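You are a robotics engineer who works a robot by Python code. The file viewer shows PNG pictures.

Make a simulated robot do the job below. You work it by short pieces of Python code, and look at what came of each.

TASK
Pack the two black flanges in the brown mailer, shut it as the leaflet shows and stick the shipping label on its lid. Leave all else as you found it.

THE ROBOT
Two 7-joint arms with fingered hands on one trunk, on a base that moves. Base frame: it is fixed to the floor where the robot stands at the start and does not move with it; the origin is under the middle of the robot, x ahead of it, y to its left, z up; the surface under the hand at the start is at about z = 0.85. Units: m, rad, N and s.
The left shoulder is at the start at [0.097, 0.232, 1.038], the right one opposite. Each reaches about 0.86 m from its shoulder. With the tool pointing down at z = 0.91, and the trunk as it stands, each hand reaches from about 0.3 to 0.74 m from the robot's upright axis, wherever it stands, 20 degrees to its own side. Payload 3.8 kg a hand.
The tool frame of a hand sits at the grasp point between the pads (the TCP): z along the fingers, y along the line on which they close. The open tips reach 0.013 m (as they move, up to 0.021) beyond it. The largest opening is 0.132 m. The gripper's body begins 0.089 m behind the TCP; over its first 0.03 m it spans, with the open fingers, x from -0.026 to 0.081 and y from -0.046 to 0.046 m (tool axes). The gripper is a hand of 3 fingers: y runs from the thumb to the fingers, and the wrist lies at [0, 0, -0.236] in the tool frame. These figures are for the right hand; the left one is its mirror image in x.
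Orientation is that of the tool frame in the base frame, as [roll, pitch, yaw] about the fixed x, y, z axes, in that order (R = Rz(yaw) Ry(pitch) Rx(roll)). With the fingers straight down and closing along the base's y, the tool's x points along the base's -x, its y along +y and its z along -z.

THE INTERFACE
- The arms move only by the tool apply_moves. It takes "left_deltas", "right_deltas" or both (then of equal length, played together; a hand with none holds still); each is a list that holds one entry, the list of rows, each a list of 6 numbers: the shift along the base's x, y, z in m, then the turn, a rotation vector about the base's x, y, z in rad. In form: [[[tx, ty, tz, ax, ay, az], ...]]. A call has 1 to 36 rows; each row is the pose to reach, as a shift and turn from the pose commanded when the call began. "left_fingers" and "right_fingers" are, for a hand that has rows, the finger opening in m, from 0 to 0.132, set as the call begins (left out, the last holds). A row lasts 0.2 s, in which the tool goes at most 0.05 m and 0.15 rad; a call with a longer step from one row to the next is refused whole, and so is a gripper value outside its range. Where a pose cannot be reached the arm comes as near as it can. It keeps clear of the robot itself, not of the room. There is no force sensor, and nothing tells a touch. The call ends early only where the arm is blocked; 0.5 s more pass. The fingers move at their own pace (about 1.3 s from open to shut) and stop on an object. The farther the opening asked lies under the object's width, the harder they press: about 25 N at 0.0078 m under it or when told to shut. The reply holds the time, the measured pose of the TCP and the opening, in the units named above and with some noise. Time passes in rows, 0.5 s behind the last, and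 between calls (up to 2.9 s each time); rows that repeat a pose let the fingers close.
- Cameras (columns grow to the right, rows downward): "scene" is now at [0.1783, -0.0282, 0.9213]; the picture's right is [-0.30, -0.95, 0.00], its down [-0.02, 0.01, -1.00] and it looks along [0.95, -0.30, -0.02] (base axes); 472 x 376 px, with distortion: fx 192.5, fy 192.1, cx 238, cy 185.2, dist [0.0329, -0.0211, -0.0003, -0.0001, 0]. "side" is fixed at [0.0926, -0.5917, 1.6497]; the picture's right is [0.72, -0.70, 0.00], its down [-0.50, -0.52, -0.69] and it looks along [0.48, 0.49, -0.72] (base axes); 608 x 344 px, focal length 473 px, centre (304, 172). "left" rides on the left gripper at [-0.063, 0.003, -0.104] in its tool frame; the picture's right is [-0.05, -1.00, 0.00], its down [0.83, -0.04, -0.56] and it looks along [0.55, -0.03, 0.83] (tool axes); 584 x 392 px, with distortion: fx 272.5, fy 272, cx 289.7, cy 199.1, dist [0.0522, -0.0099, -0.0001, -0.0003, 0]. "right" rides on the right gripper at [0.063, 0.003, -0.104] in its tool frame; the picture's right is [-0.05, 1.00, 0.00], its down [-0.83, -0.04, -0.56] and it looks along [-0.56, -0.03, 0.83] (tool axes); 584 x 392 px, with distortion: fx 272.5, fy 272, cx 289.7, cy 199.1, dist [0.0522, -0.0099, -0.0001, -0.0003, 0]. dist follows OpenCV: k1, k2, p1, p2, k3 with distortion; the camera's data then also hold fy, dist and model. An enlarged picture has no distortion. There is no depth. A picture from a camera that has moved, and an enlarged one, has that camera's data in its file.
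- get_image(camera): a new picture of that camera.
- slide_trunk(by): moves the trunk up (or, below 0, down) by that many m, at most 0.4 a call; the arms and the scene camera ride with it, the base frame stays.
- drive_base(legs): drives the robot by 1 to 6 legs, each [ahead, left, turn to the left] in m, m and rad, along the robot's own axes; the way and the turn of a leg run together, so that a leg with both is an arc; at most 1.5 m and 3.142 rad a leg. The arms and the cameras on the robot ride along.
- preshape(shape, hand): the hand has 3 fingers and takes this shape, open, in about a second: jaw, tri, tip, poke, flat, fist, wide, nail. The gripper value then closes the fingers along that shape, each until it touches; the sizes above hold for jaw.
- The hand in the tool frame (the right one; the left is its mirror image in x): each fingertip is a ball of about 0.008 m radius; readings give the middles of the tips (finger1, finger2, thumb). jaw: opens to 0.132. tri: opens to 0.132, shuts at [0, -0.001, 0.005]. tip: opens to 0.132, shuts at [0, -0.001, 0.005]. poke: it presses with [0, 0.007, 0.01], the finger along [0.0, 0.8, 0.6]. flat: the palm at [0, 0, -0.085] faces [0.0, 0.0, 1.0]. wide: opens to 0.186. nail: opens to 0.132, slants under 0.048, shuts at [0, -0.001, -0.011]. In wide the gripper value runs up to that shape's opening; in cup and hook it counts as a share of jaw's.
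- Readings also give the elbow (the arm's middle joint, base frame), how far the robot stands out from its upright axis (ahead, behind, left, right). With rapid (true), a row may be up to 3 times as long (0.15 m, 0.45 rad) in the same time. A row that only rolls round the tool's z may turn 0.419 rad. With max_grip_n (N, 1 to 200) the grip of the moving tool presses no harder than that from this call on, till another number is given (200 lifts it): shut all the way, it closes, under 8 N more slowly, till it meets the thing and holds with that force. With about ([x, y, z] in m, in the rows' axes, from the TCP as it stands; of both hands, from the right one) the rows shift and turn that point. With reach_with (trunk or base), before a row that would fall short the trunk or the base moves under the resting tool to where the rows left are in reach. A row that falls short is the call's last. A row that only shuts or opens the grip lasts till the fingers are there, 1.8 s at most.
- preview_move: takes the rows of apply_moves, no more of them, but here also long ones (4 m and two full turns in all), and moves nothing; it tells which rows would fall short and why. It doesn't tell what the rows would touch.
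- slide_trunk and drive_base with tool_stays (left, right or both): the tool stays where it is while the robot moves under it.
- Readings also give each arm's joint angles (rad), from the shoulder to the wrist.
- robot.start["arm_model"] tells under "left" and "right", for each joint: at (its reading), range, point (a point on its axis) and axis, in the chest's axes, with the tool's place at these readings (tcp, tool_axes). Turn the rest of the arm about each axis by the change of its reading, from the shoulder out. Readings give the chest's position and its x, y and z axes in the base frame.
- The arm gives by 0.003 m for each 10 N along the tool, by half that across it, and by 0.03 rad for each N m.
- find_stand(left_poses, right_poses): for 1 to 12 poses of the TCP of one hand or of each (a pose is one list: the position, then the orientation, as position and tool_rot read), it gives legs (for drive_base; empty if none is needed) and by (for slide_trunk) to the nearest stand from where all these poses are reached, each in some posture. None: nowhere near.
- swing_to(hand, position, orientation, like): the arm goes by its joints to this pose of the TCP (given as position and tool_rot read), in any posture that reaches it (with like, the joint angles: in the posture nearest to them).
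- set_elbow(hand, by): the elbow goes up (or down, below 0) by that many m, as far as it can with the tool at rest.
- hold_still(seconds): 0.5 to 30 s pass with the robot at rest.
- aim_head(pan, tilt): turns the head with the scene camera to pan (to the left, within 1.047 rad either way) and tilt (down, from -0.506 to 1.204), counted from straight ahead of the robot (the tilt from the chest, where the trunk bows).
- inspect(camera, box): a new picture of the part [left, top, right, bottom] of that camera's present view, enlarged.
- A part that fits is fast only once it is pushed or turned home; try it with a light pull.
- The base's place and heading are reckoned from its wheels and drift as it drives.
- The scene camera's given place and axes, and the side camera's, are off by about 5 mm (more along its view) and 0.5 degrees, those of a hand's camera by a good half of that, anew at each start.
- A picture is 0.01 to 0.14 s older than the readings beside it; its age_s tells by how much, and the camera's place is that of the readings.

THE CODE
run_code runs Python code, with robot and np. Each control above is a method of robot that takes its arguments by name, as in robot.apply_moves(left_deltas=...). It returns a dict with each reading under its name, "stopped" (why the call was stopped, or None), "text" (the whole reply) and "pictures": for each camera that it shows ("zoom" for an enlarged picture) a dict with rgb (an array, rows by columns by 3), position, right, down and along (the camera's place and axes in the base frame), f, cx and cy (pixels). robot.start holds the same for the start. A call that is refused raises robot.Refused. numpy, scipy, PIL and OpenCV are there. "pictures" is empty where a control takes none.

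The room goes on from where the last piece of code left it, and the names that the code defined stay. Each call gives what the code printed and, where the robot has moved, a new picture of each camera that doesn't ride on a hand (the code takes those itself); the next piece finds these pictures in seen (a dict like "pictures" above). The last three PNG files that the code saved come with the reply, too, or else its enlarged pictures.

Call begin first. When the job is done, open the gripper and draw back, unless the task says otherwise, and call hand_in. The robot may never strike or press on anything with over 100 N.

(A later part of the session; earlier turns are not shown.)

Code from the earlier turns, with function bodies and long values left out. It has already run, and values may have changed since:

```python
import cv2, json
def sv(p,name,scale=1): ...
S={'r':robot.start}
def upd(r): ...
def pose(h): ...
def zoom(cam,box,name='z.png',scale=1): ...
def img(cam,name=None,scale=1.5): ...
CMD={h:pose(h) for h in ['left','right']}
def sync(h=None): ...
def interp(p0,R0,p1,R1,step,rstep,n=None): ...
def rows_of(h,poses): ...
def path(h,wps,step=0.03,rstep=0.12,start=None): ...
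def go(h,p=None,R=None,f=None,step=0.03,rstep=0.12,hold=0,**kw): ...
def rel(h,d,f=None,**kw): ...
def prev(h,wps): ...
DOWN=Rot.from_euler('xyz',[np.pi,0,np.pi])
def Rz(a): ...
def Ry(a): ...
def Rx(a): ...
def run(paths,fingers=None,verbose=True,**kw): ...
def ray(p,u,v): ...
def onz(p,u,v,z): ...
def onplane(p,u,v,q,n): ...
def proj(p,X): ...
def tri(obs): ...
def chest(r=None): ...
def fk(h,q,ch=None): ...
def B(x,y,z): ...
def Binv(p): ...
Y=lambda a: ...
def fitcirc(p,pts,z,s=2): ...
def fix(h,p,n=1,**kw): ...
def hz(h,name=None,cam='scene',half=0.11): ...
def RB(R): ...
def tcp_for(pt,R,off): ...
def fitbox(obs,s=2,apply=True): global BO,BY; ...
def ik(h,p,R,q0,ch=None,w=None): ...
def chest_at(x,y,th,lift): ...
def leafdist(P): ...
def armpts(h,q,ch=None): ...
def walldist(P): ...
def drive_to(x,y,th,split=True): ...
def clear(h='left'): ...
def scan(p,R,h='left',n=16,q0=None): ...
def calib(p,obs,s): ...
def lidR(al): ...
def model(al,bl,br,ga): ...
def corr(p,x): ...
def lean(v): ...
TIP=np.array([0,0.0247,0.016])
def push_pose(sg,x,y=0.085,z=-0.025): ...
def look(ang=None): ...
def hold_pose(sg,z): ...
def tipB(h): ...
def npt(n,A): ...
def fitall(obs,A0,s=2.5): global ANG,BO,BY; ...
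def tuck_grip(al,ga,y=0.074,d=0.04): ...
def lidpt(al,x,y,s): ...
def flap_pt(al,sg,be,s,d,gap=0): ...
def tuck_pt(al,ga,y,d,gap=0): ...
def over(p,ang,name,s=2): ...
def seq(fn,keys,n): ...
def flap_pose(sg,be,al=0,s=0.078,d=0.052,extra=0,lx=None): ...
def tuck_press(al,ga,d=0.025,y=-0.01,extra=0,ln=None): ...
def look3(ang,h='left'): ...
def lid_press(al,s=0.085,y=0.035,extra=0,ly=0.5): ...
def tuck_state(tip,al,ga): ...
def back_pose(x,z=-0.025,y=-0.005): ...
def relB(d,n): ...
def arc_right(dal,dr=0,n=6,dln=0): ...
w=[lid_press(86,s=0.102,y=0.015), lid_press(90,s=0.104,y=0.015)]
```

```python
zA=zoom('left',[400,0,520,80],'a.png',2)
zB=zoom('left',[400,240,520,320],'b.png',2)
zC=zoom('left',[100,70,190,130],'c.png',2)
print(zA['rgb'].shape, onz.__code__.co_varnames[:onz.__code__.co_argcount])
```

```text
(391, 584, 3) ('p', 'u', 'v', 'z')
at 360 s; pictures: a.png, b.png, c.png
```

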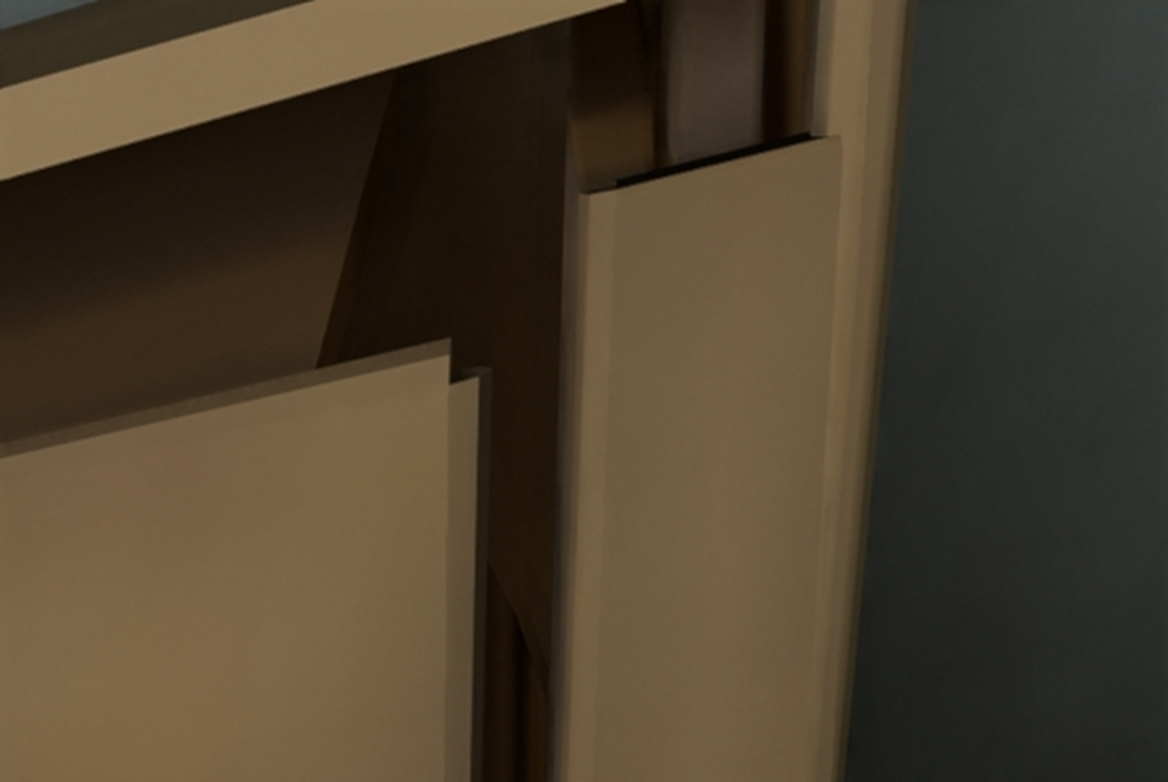

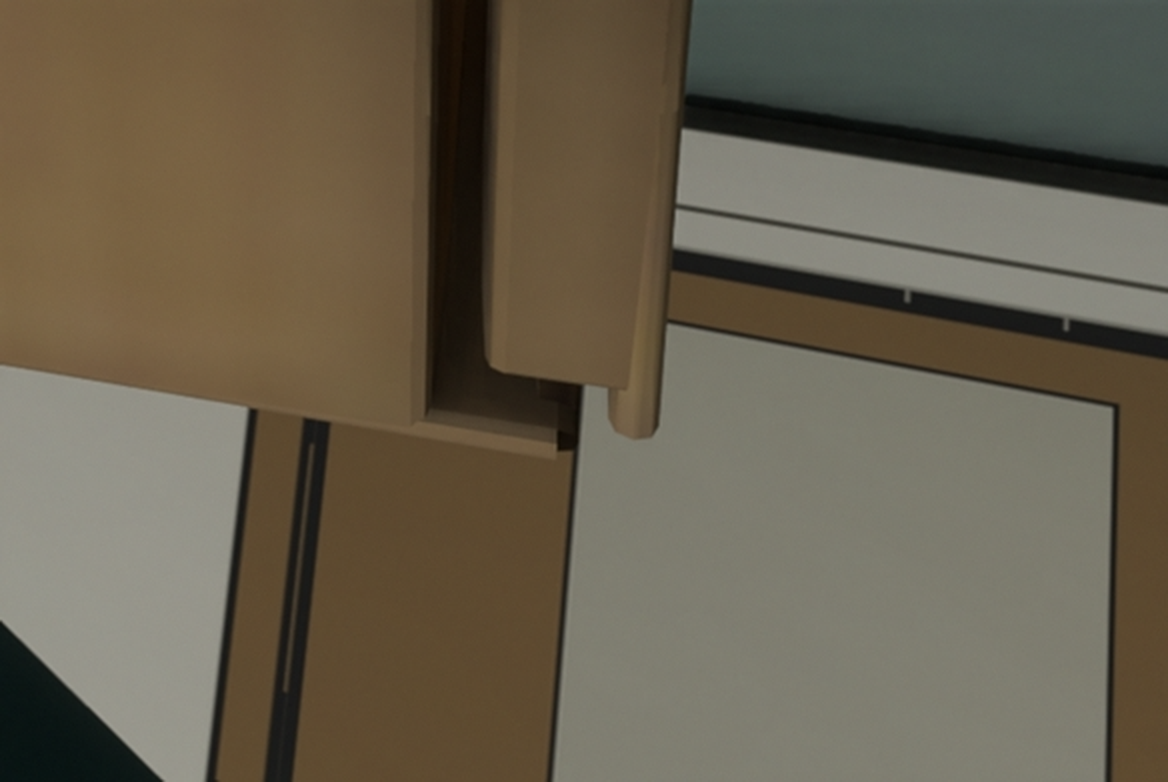

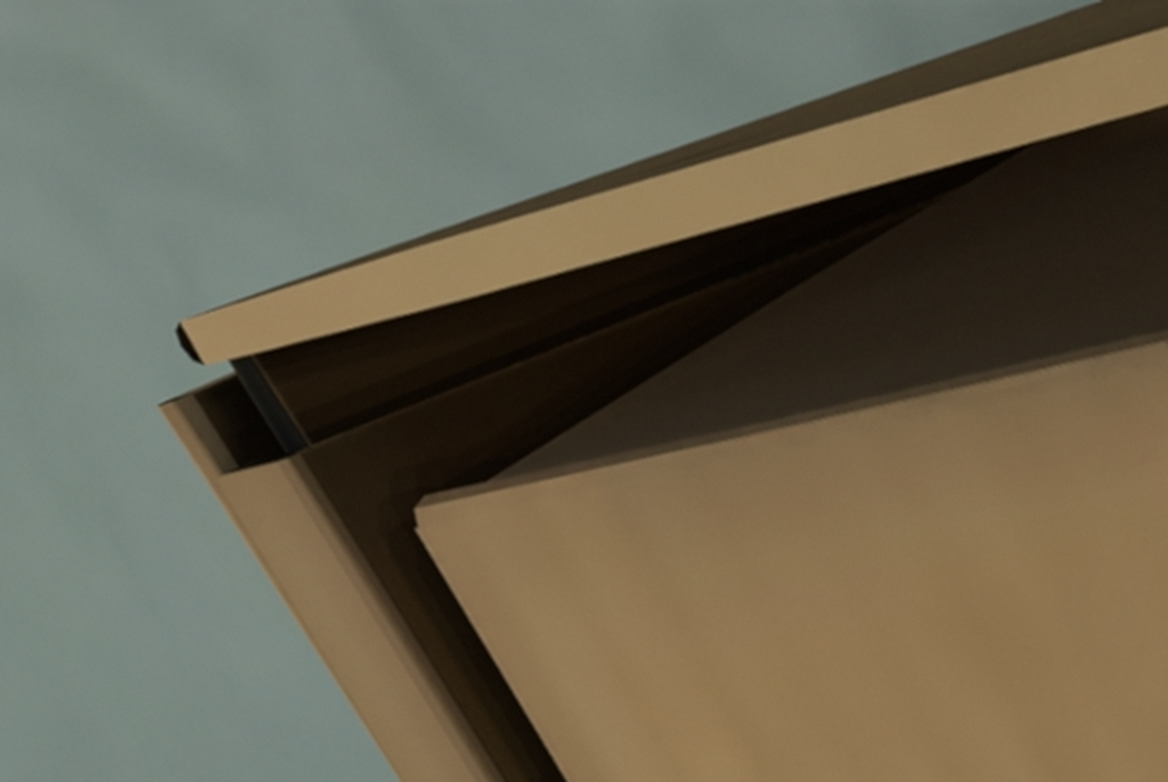

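```python
def bp(p,u,v,z=0.931,s=2): return (Binv(onz(p,u/s,v/s,z))*1000).round(1)
print('A lid FL',bp(zA,450,340),'front inner',bp(zA,625,2),bp(zA,0,180),'front outer',bp(zA,0,88),'rim end',bp(zA,583,195),bp(zA,838,137))
print('B lid BL',bp(zB,420,420),'back wall end',bp(zB,557,458),'rim end',bp(zB,490,370),bp(zB,625,388),'side outer end',bp(zB,640,438))
print('C front outer',bp(zC,183,322),'inner',bp(zC,205,365),'side end',bp(zC,160,405),'rim end',bp(zC,222,472),bp(zC,300,452),'lid',bp(zC,420,497))
```

```text
A lid FL [-133.   97.    0.] front inner [-141.8  102.     0. ] [-141.8   82.7    0. ] front outer [-144.6   82.9    0. ] rim end [-136.5  100.9    0. ] [-136.3  108.     0. ]
B lid BL [ 0.7 96.4  0. ] back wall end [  2.2 103.8   0. ] rim end [ -5.1 100.1   0. ] [ -5.4 107.    0. ] side outer end [ -1. 108.   0.]
C front outer [-145.5 -103.5    0. ] inner [-143.3 -104.     0. ] side end [-142.  -110.1    0. ] rim end [-137.9 -108.4    0. ] [-137.9 -100.4    0. ] lid [-134.3  -92.6    0. ]
at 360 s; pictures: none, as the robot has not moved
```

```python
Rr=CMD['right'][1]
def front_pose(x,z=-0.012,y=-0.03): return tcp_for(B(x,y,z),Rr,TIP),Rr
wl=[back_pose(-0.06,0.04,-0.01),back_pose(0.028,0.035,-0.022),back_pose(0.027,-0.014,-0.022)]
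wr=[front_pose(-0.166,-0.012),front_pose(-0.159,-0.012)]
run({'left':path('left',wl,0.02)})
run({'right':path('right',wr,0.012)})
print(tipB('left'),tipB('right'))
pr=img('right','a.png',2); pl=img('left','b.png',2); z2=zoom('scene',[135,205,345,335],'c.png',2)
```

```text
left at [ 0.513  -0.1084  0.925 ] err mm [-2.1 -1.2  0.2] rot err [ 0.001 -0.001 -0.004] open 0.0 q [2.112, 0.66, -1.852, 1.124, -0.81, 1.127, 2.087]
right at [ 0.3404 -0.1848  0.948 ] err mm [-0.9 -1.3  0.5] rot err [-0.003  0.002  0.004] open 0.0 q [2.211, 0.738, -1.707, 2.477, -2.187, 1.548, 2.253]
[ 0.02455557 -0.02247548 -0.01425473] [-0.16026091 -0.03118118 -0.01152611]
at 364 s; pictures: scene, side, a.png, b.png, c.png
```

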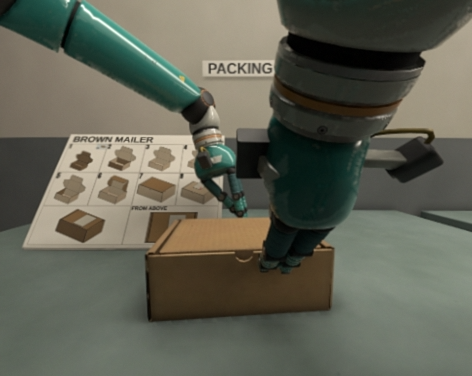

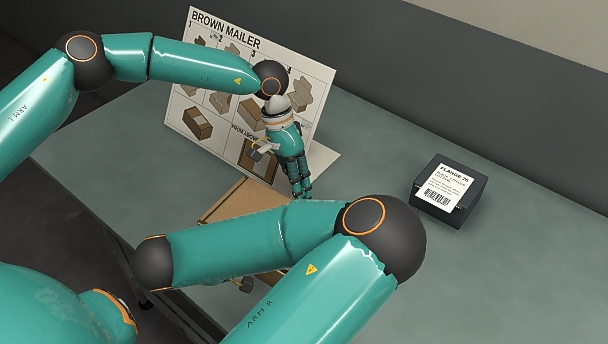

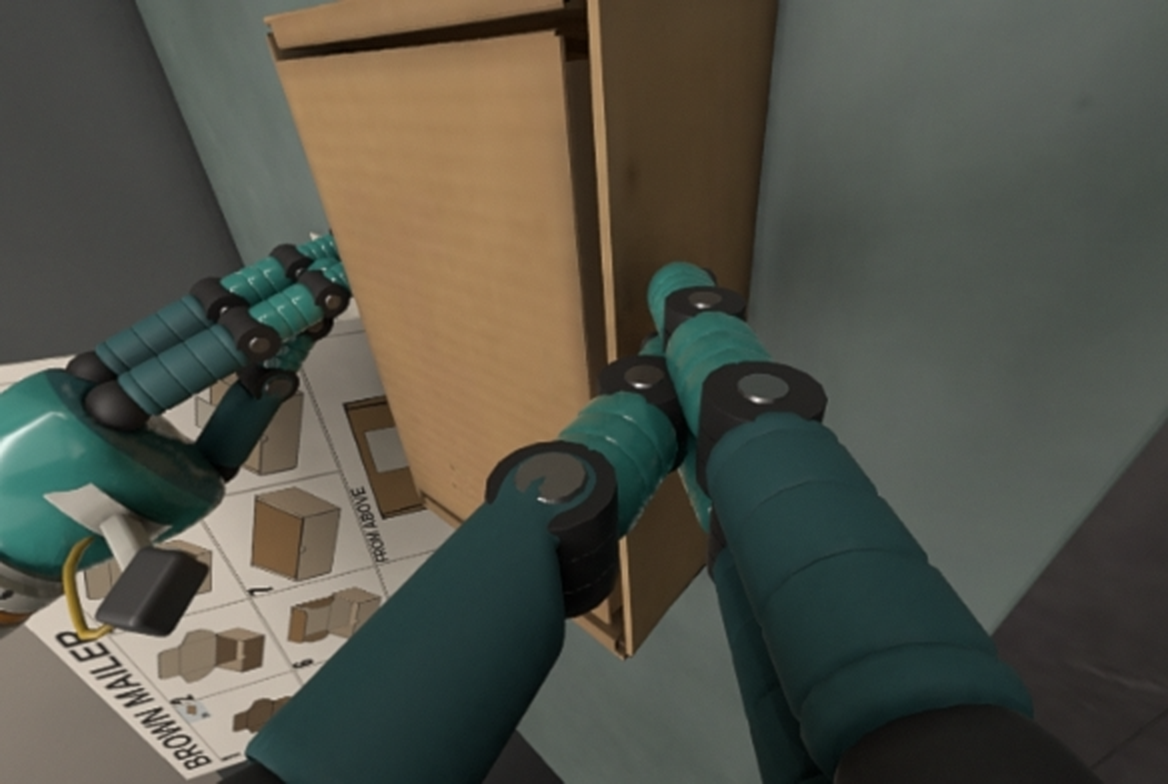

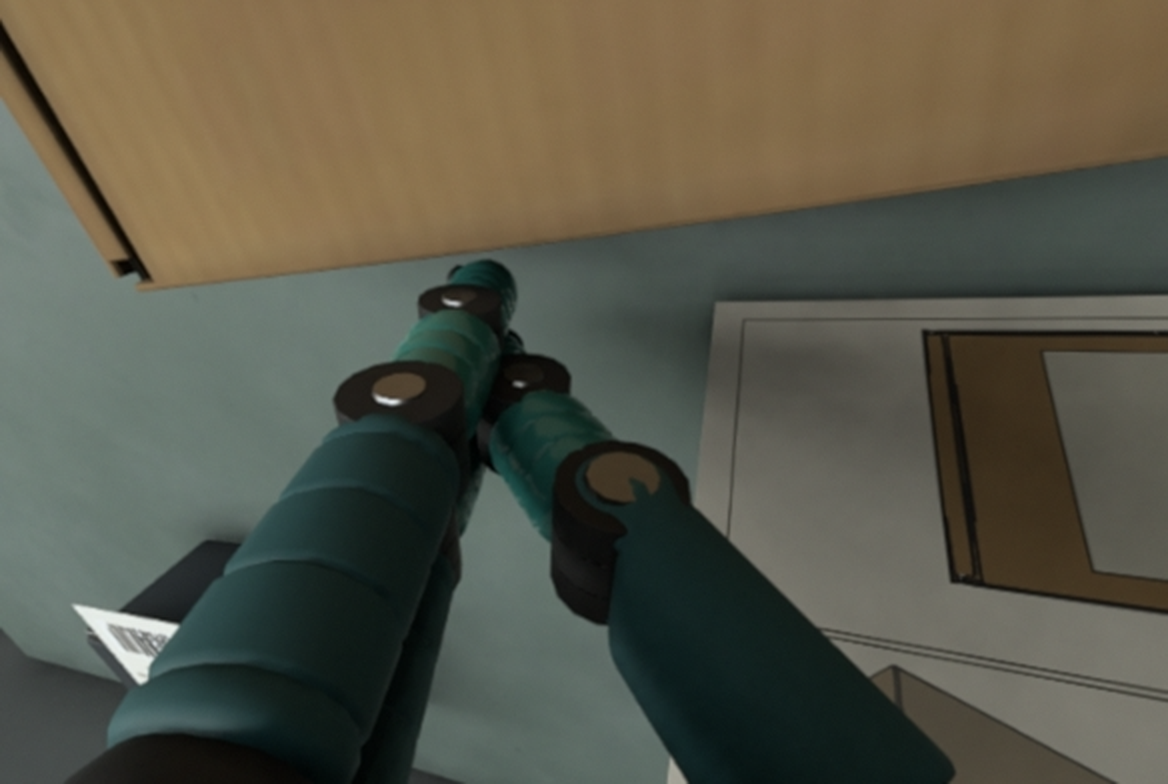

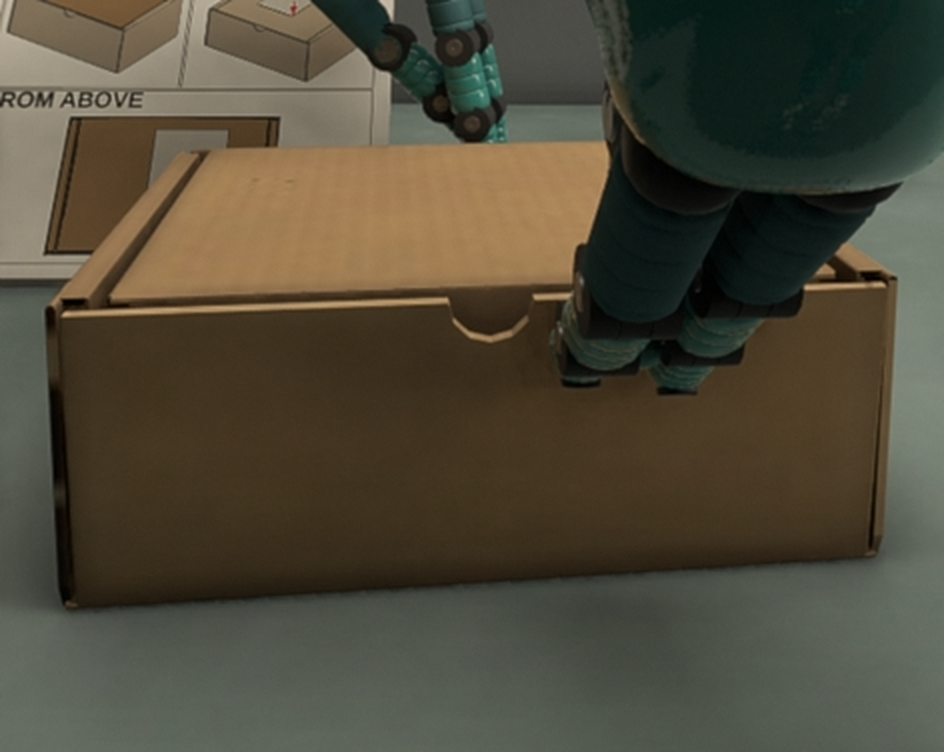

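```python
run(relB({'left':[-0.003,0,0],'right':[0.007,0,0]},4))
run(relB({'left':[-0.003,0,0],'right':[0.003,0,0]},4))
print(tipB('left'),tipB('right'))
pr=img('right','a.png',2); pl=img('left','b.png',2); z2=zoom('scene',[135,205,345,335],'c.png',2)
```

```text
left at [ 0.5113 -0.1095  0.9252] err mm [-0.9 -1.7  0.4] rot err [ 0.001 -0.001 -0.004] open 0.0 q [2.157, 0.674, -1.888, 1.155, -0.778, 1.11, 2.091]
right at [ 0.3469 -0.1804  0.9499] err mm [-1.2  1.5  2.4] rot err [-0.004  0.004  0.002] open 0.0 q [2.208, 0.745, -1.705, 2.454, -2.187, 1.534, 2.229]
left at [ 0.5106 -0.1087  0.9252] err mm [ 1.3 -0.2  0.4] rot err [ 0.003 -0.005  0.004] open 0.0 q [2.162, 0.681, -1.894, 1.176, -0.784, 1.096, 2.107]
right at [ 0.3485 -0.1818  0.9499] err mm [-2.6 -0.5  2.4] rot err [-0.003  0.005  0.007] open 0.0 q [2.208, 0.749, -1.703, 2.45, -2.185, 1.529, 2.22]
[ 0.02239974 -0.02249053 -0.0137119 ] [-0.15178379 -0.03007115 -0.00960427]
at 366 s; pictures: scene, side, a.png, b.png, c.png
```

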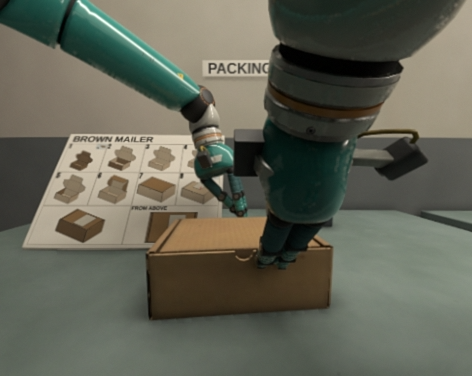

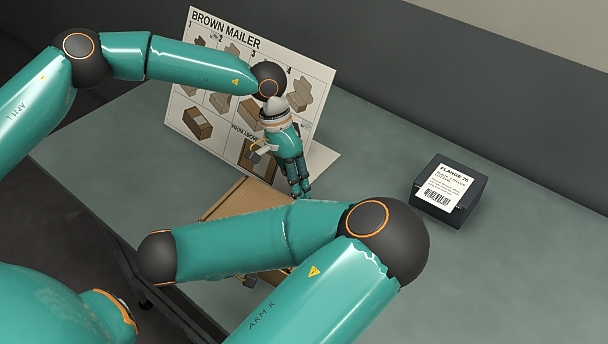

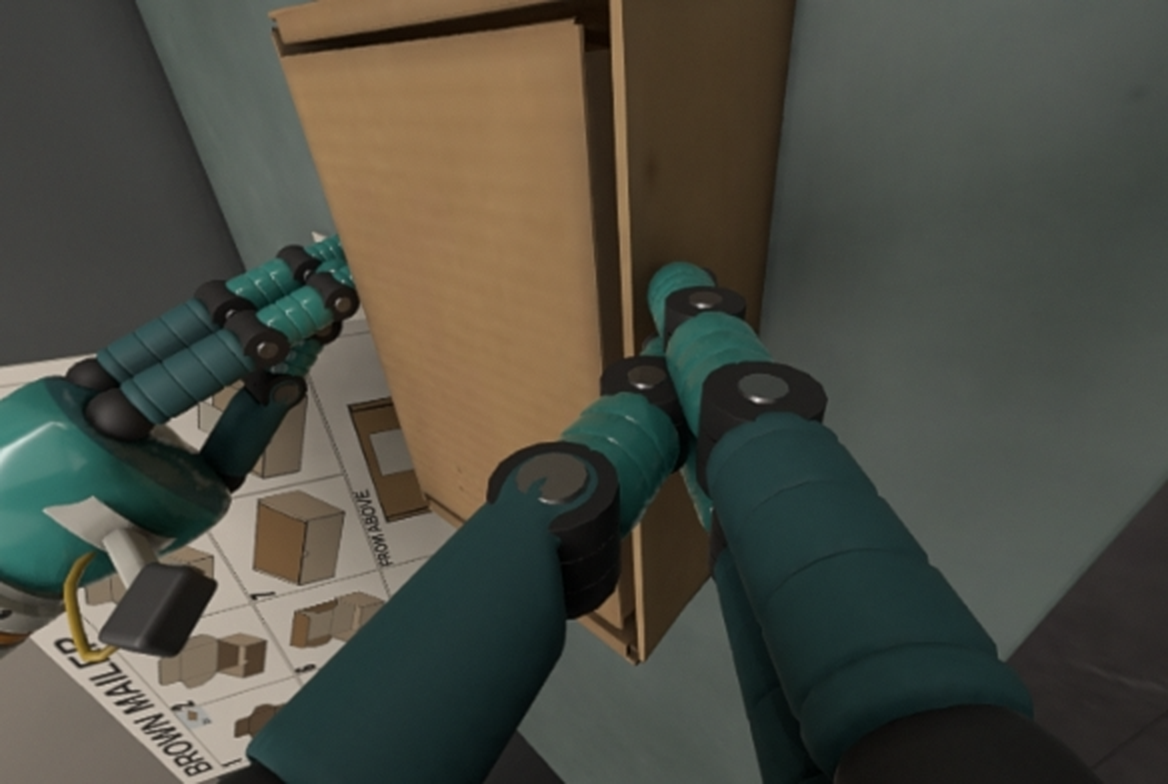

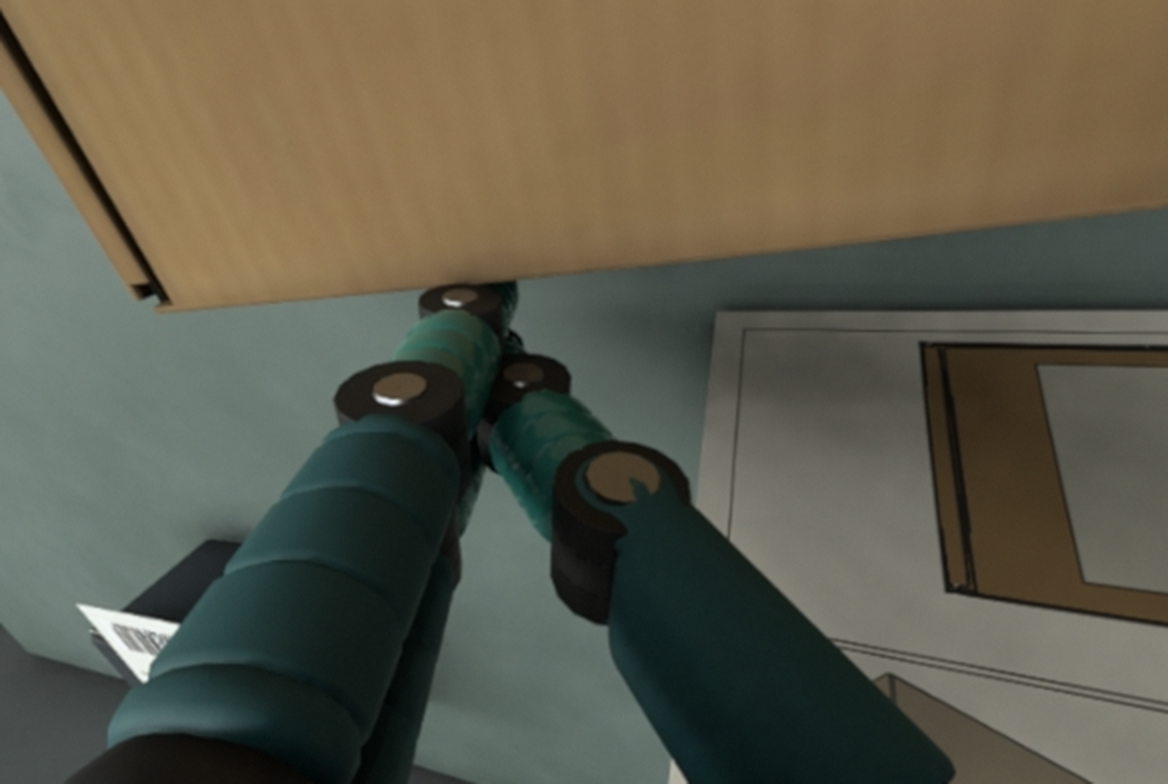

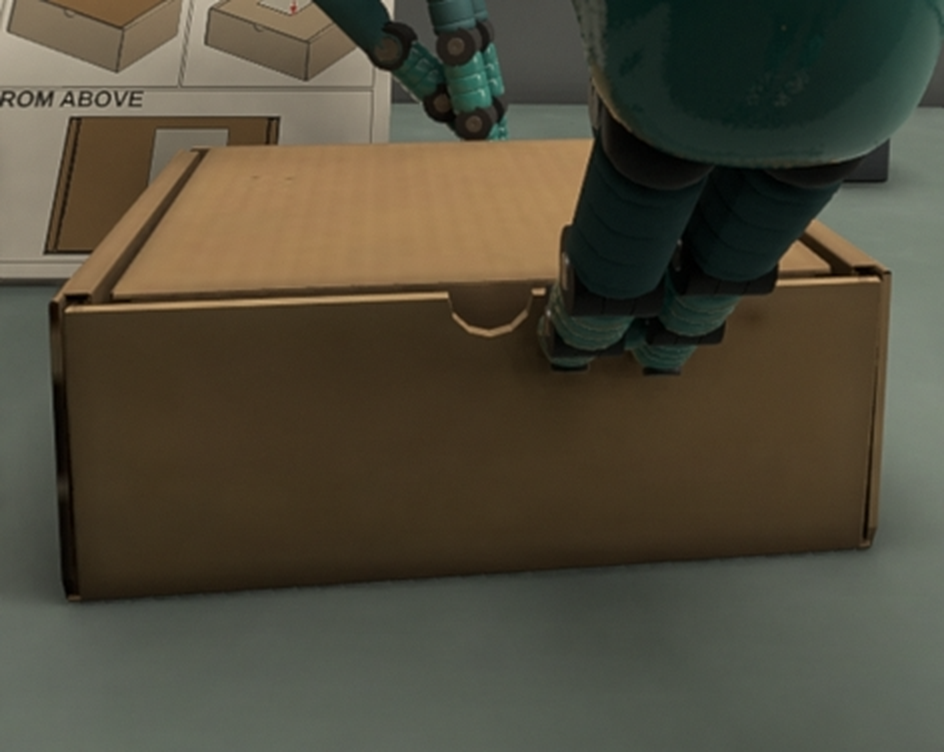

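```python
zb0=zoom('left',[40,120,115,170],'a.png',1.5)
run(relB({'left':[-0.002,0,0],'right':[0.002,0,0]},4))
print(tipB('left'),tipB('right'))
zb1=zoom('left',[40,120,115,170],'b.png',1.5); pr=img('right','c.png',2)
```

```text
left at [ 0.5063 -0.1098  0.926 ] err mm [-1.  -0.8  1.2] rot err [ 0.003 -0.007  0.006] open 0.0 q [2.168, 0.691, -1.895, 1.197, -0.787, 1.086, 2.117]
right at [ 0.3512 -0.1808  0.949 ] err mm [-1.8  0.   1.5] rot err [-0.003  0.007  0.007] open 0.0 q [2.204, 0.754, -1.703, 2.447, -2.187, 1.524, 2.213]
[ 0.01803289 -0.02262788 -0.01291209] [-0.14898493 -0.02966424 -0.0104895 ]
at 367 s; pictures: scene, side, a.png, b.png, c.png
```

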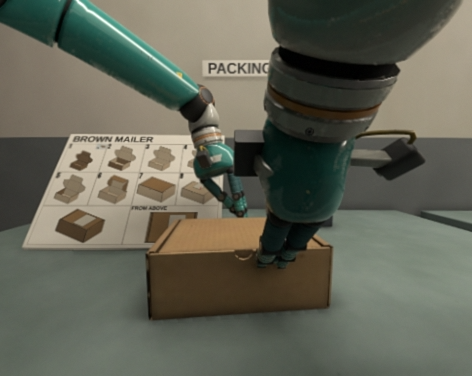

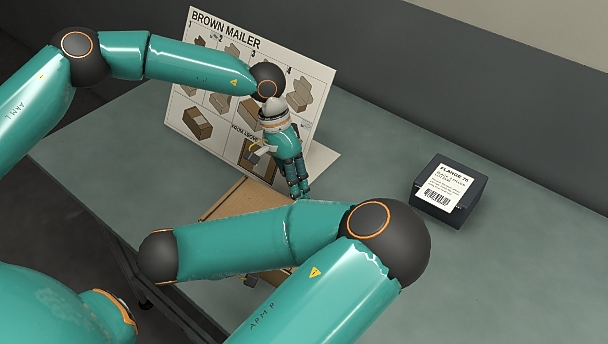

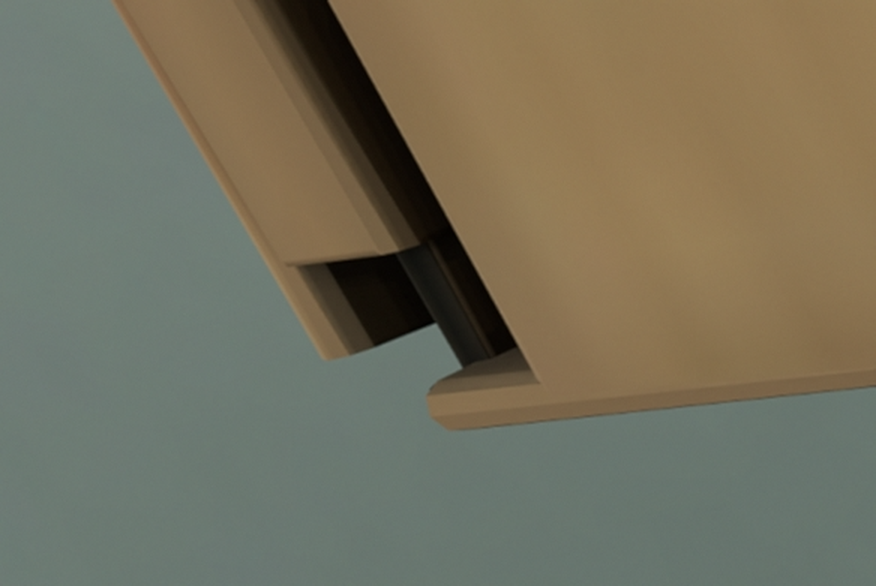

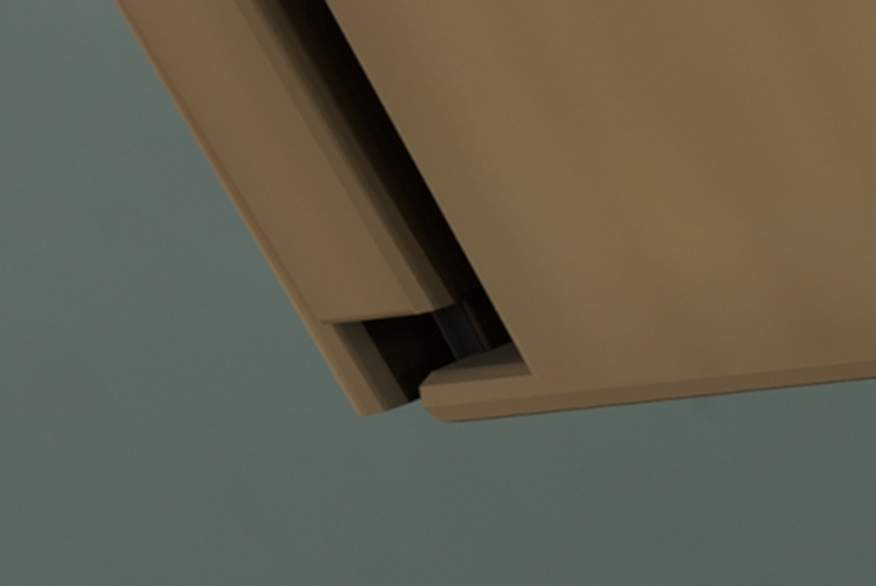

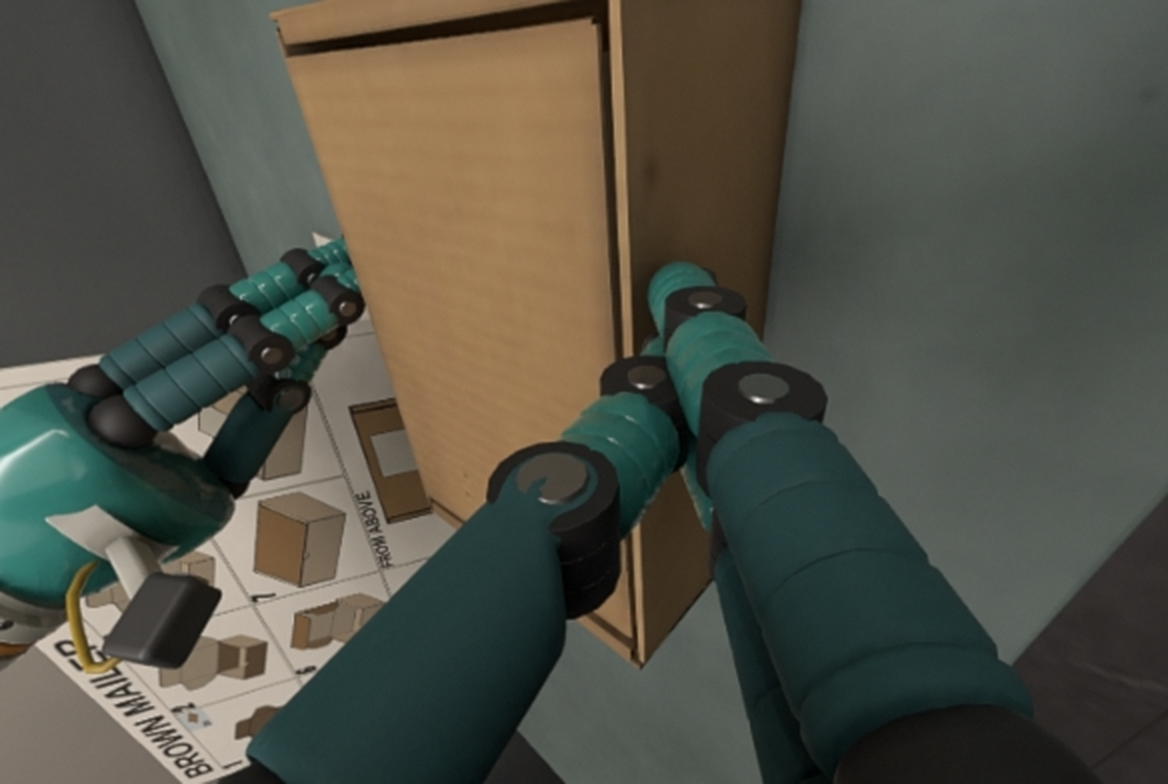

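```python
run(relB({'left':[-0.0007,0,0],'right':[0.0007,0,0]},2))
zb0=zoom('left',[40,120,115,170],'a.png',1.5)
run(relB({'left':[0.008,0,0],'right':[-0.010,0,0]},5))
zb1=zoom('left',[30,110,105,160],'b.png',1.5); pr=img('right','c.png',2)
```

```text
left at [ 0.5062 -0.1098  0.9261] err mm [-0.4 -0.7  1.3] rot err [ 0.003 -0.007  0.006] open 0.0 q [2.168, 0.691, -1.897, 1.199, -0.787, 1.084, 2.119]
right at [ 0.3514 -0.1808  0.9491] err mm [-2.3 -0.1  1.6] rot err [-0.003  0.007  0.007] open 0.0 q [2.204, 0.754, -1.703, 2.445, -2.187, 1.522, 2.211]
left at [ 0.5138 -0.1083  0.9267] err mm [-0.6 -1.   1.9] rot err [ 0.002 -0.002 -0.   ] open 0.0 q [2.155, 0.67, -1.887, 1.147, -0.78, 1.112, 2.091]
right at [ 0.344  -0.1835  0.9486] err mm [ 0.1 -0.6  1.1] rot err [-0.002  0.004  0.003] open 0.0 q [2.204, 0.742, -1.7, 2.47, -2.187, 1.55, 2.241]
at 369 s; pictures: scene, side, a.png, b.png, c.png
```

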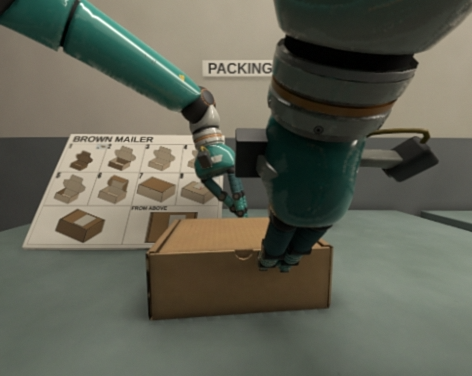

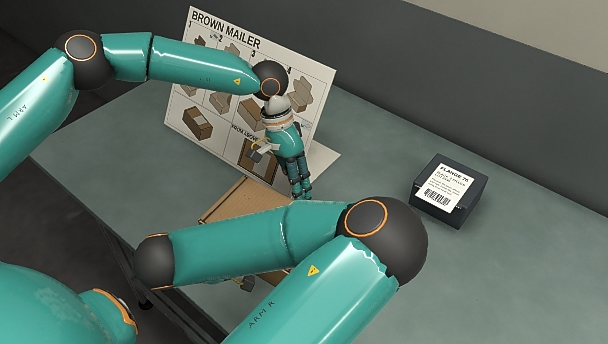

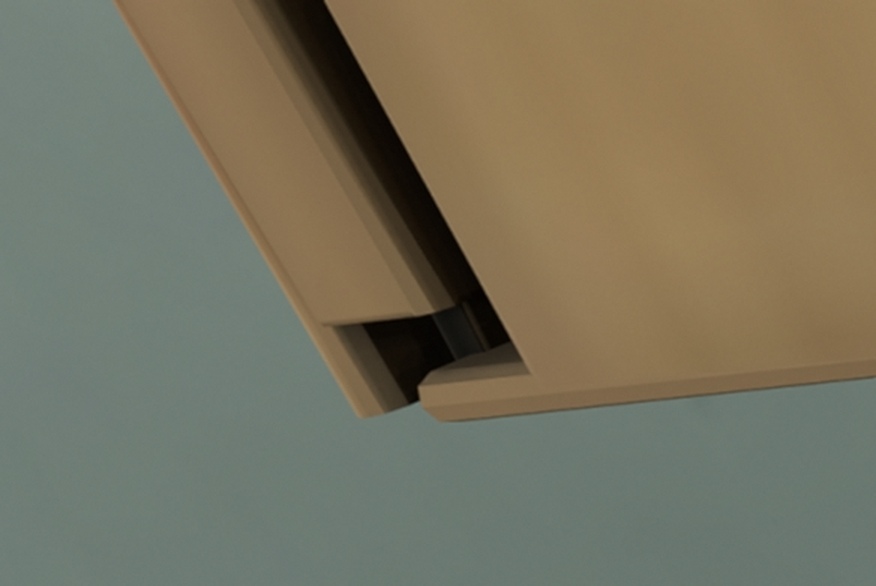

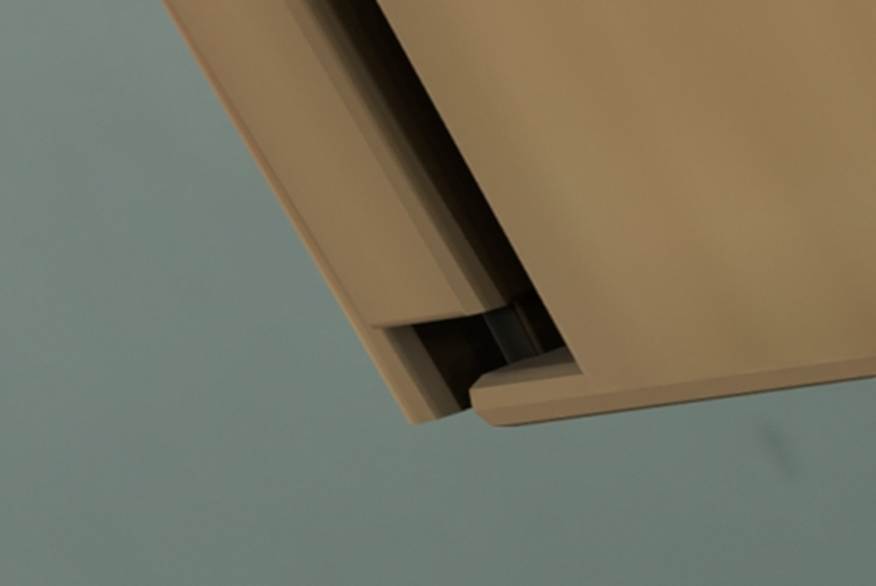

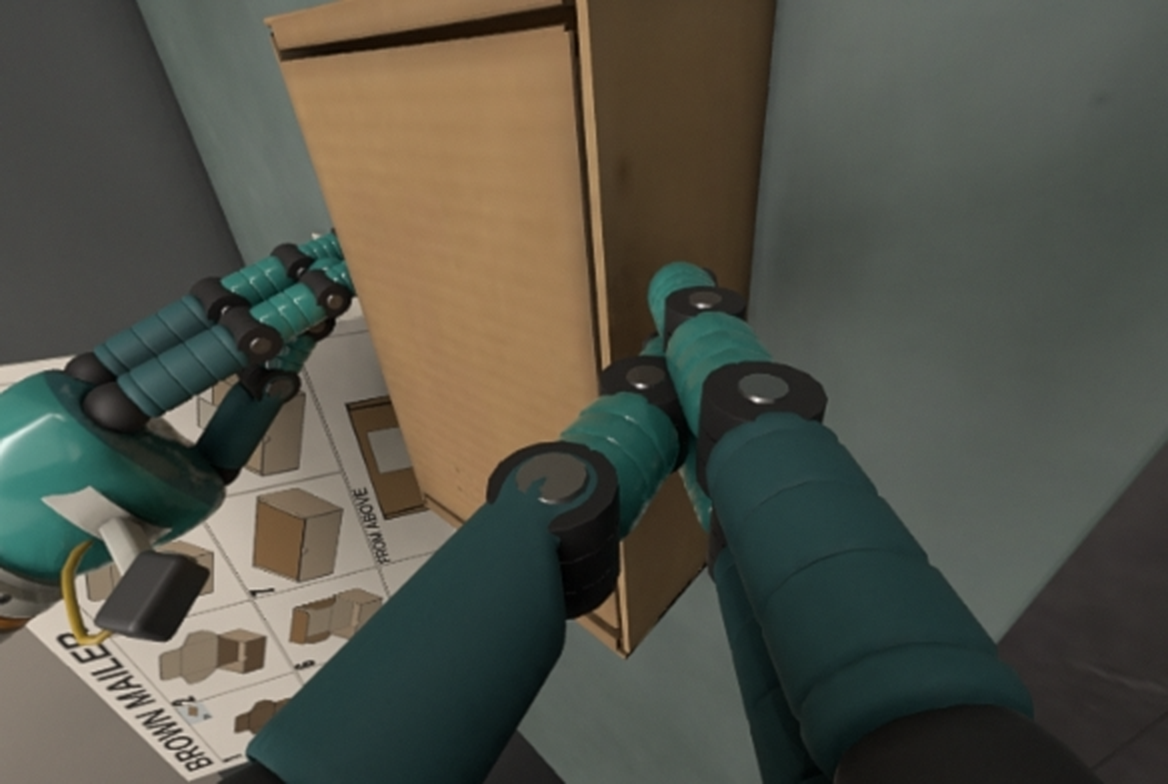

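```python
run({'left':path('left',[back_pose(0.028,0.05,-0.022),back_pose(-0.03,0.08,0.02)],0.025)})
run({'right':path('right',[front_pose(-0.17,0.05,-0.05),front_pose(-0.15,0.08,-0.16)],0.03)})
pl=img('left','a.png',2); zs=zoom('side',[215,120,295,200],'b.png',1.5); z2=zoom('scene',[135,205,345,335],'c.png',2)
```

```text
left at [ 0.4501 -0.0807  1.0205] err mm [-0.1 -1.8  1.7] rot err [ 0.002 -0.004 -0.   ] open 0.0 q [2.353, 0.927, -1.874, 1.491, -0.778, 1.166, 2.224]
right at [ 0.3377 -0.2021  1.0027] err mm [-41.2 106.1 -36.8] rot err [-0.005  0.005 -0.006] open 0.0 q [2.95, 0.632, -2.234, 2.51, -2.028, 0.897, 2.489]
BAD
at 372 s; pictures: scene, side, a.png, b.png, c.png
```

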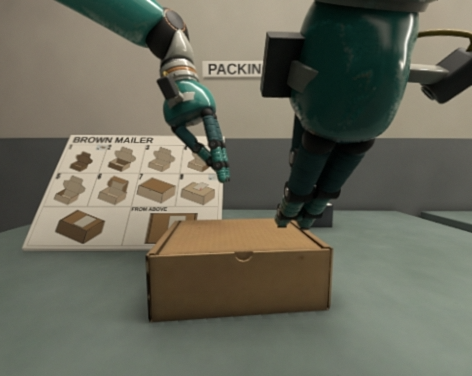

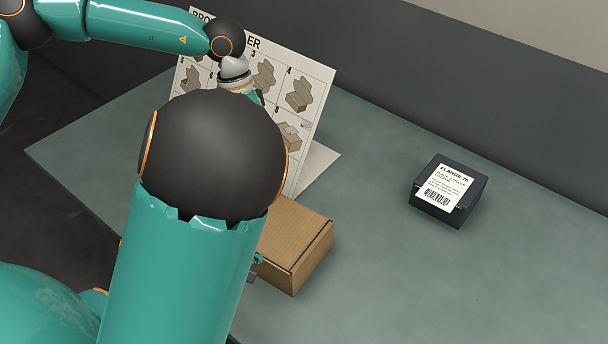

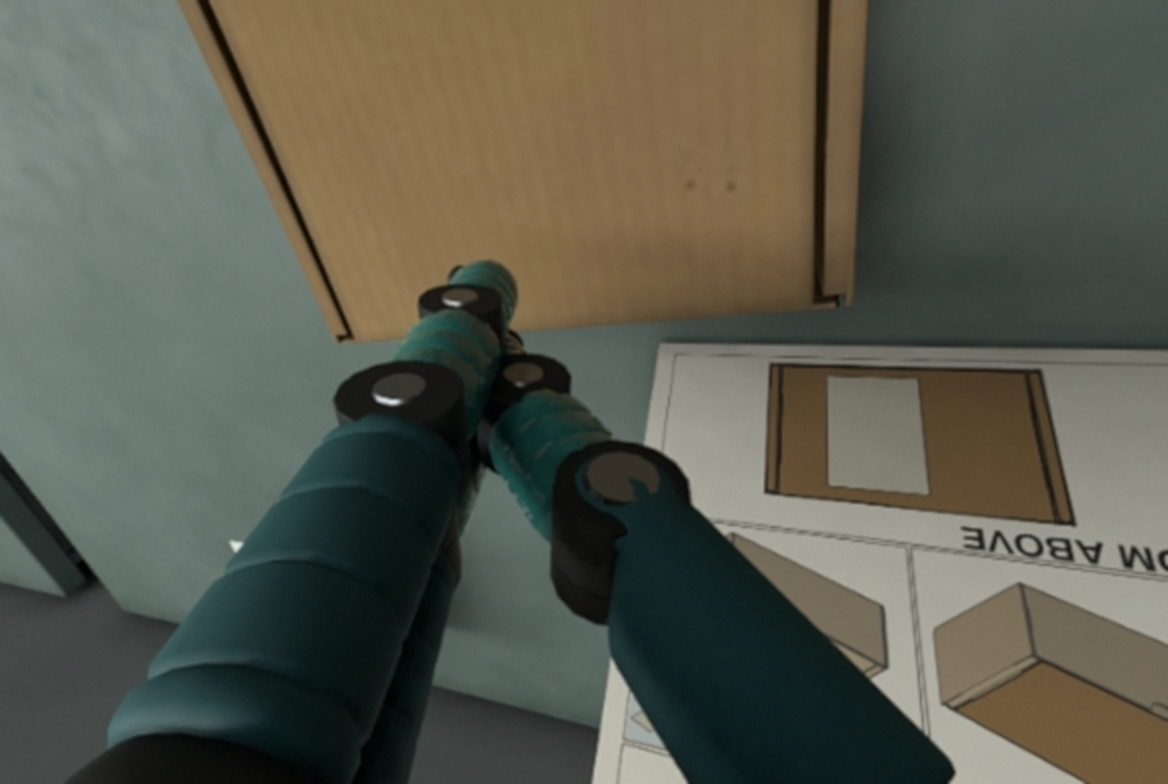

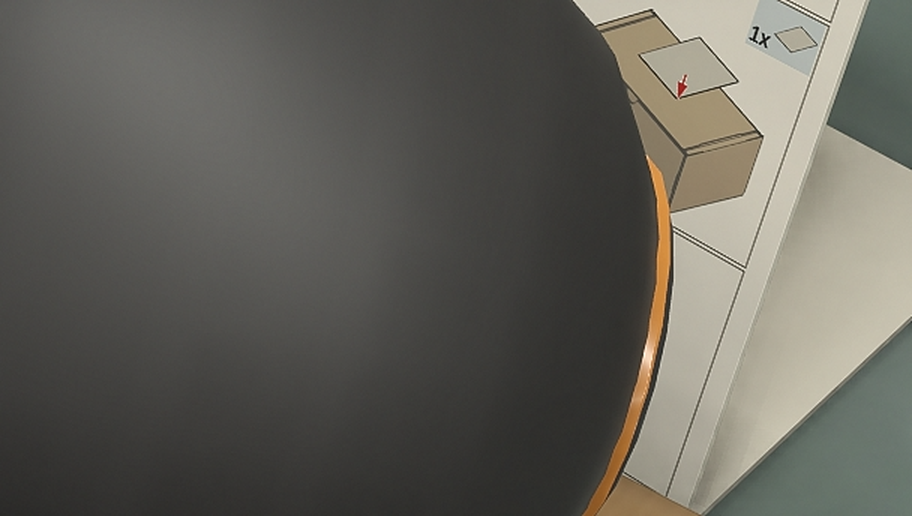

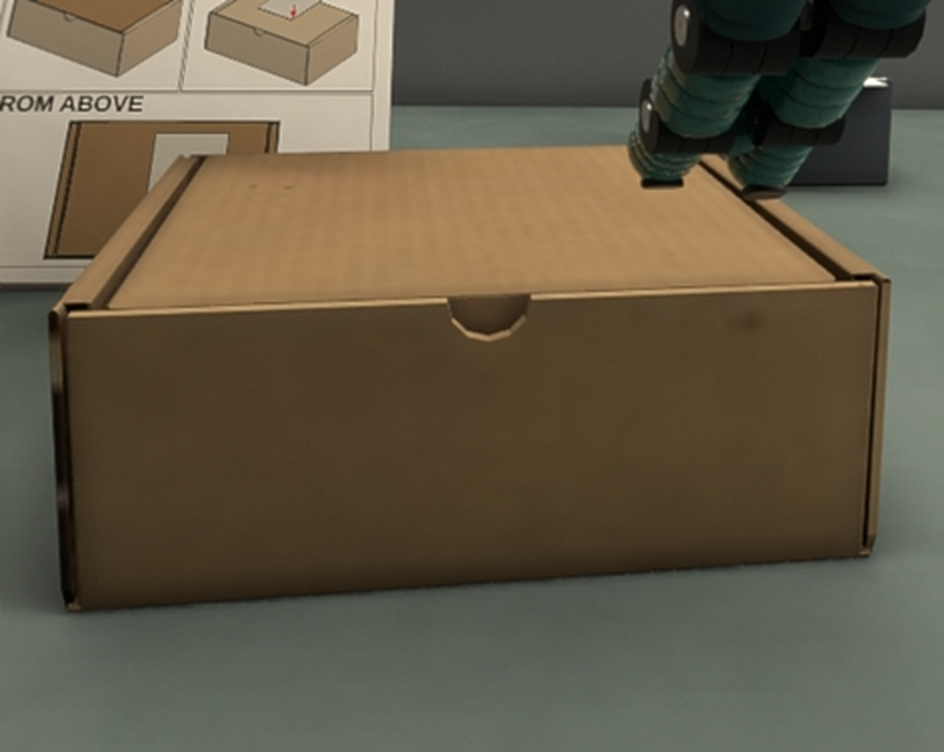

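```python
print(S['r']['text'])
zl=zoom('left',[370,165,550,285],'a.png',2)
```

```text
clock: 372.4
left_position: [0.4504, -0.0811, 1.0204]
left_tool_rot: [2.838, 0.016, -0.041]
left_opening: 0.0
left_shape: flat
left_fingertips: [[-0.0115, 0.023, 0.0161], [0.0129, 0.0224, 0.0155], [-0.0009, 0.0215, 0.0025]]
left_joint angles: [2.344, 0.922, -1.876, 1.484, -0.777, 1.166, 2.218]
left_elbow: [0.2263, 0.1741, 1.2994]
right_position: [0.3377, -0.2021, 1.0027]
right_tool_rot: [-2.397, 0.0, -1.403]
right_opening: 0.0
right_shape: flat
right_fingertips: [[0.0117, 0.023, 0.0163], [-0.0125, 0.022, 0.0163], [-0.0004, 0.022, 0.0015]]
right_joint angles: [2.95, 0.632, -2.234, 2.51, -2.028, 0.897, 2.489]
right_elbow: [0.1928, -0.3893, 1.4288]
right hand out of reach, approached as far as the arm can: row 3 (row 3: joint 1, 4 at its end (1 is at the shoulder); short by 0.01 m and 0.0 rad)
right joints allow a turn about the tool's z of: [0.524, -5.411]
trunk travel left (down, up): [-0.427, 0.054]
robot x, y, heading: [-0.0659, -0.1956, 0.115]
stands out: [0.595, 0.28, 0.413, 0.3]
chest position: [-0.0459, -0.1925, 1.1288]
chest axes: [[0.9357, 0.11, -0.3353], [-0.1168, 0.9932, 0.0], [0.333, 0.0392, 0.9421]]
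head pan, tilt: [0.002, 0.099]
at 372 s; pictures: a.png
```

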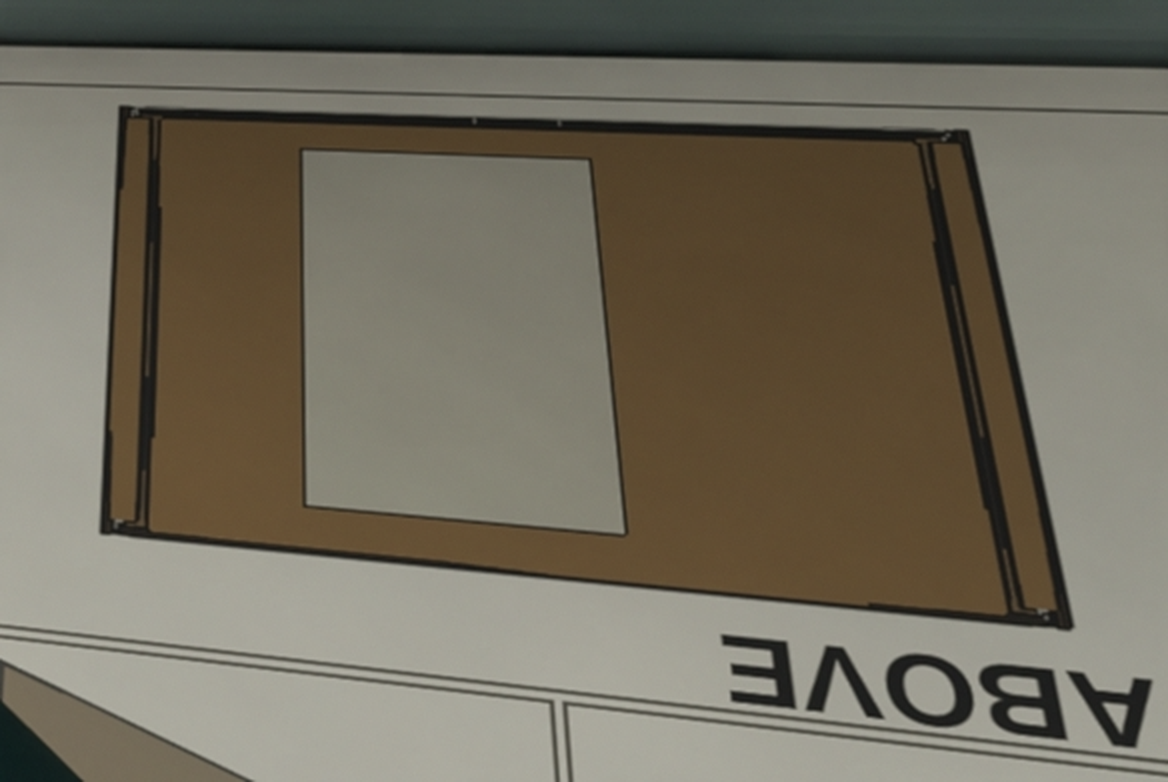

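```python
src=np.float32([[121,107],[969,131],[1073,628],[101,533]])
dst=np.float32([[-141,-109.5],[-141,109.5],[0,109.5],[0,-109.5]])
H=cv2.getPerspectiveTransform(src,dst)
L=cv2.perspectiveTransform(np.float32([[[301,149],[591,159],[627,535],[304,506],[474,121],[559,124]]]),H)[0]
print(L.round(1)); print('centre',L[:4].mean(0))
# right hand to a vertical look pose
Rv=Y(0)
print(DOWN.as_matrix().round(2), Y(0).as_matrix().round(2), Y(90).as_matrix().round(2))
```

```text
[[-127.8  -58.2]
 [-127.7   17.9]
 [ -13.4   18. ]
 [ -13.4  -58.1]
 [-139.6  -11.5]
 [-139.4   10.5]]
centre [-70.58087 -20.12034]
[[-1.  0.  0.]
 [ 0.  1.  0.]
 [ 0.  0. -1.]] [[-1.  0.  0.]
 [ 0.  1.  0.]
 [ 0.  0. -1.]] [[-0. -1. -0.]
 [-1.  0.  0.]
 [ 0.  0. -1.]]
at 372 s; pictures: none, as the robot has not moved
```

```python
sync()
R1=Ry(-25)*Y(45); R2=Ry(-15)*Y(0)
prev('right',[([0.40,-0.23,1.02],Ry(-35)*Y(80)),([0.46,-0.32,1.04],R1),([0.55,-0.38,1.05],R2)])
print(R2.as_matrix().round(2))
```

```text
every row is in reach
right fingertips at the last pose, as now bent (base frame): [[0.541, -0.357, 1.03], [0.564, -0.359, 1.036], [0.549, -0.359, 1.046]]
[[-0.97  0.    0.26]
 [ 0.    1.    0.  ]
 [-0.26  0.   -0.97]]
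at 372 s; pictures: scene, side
```

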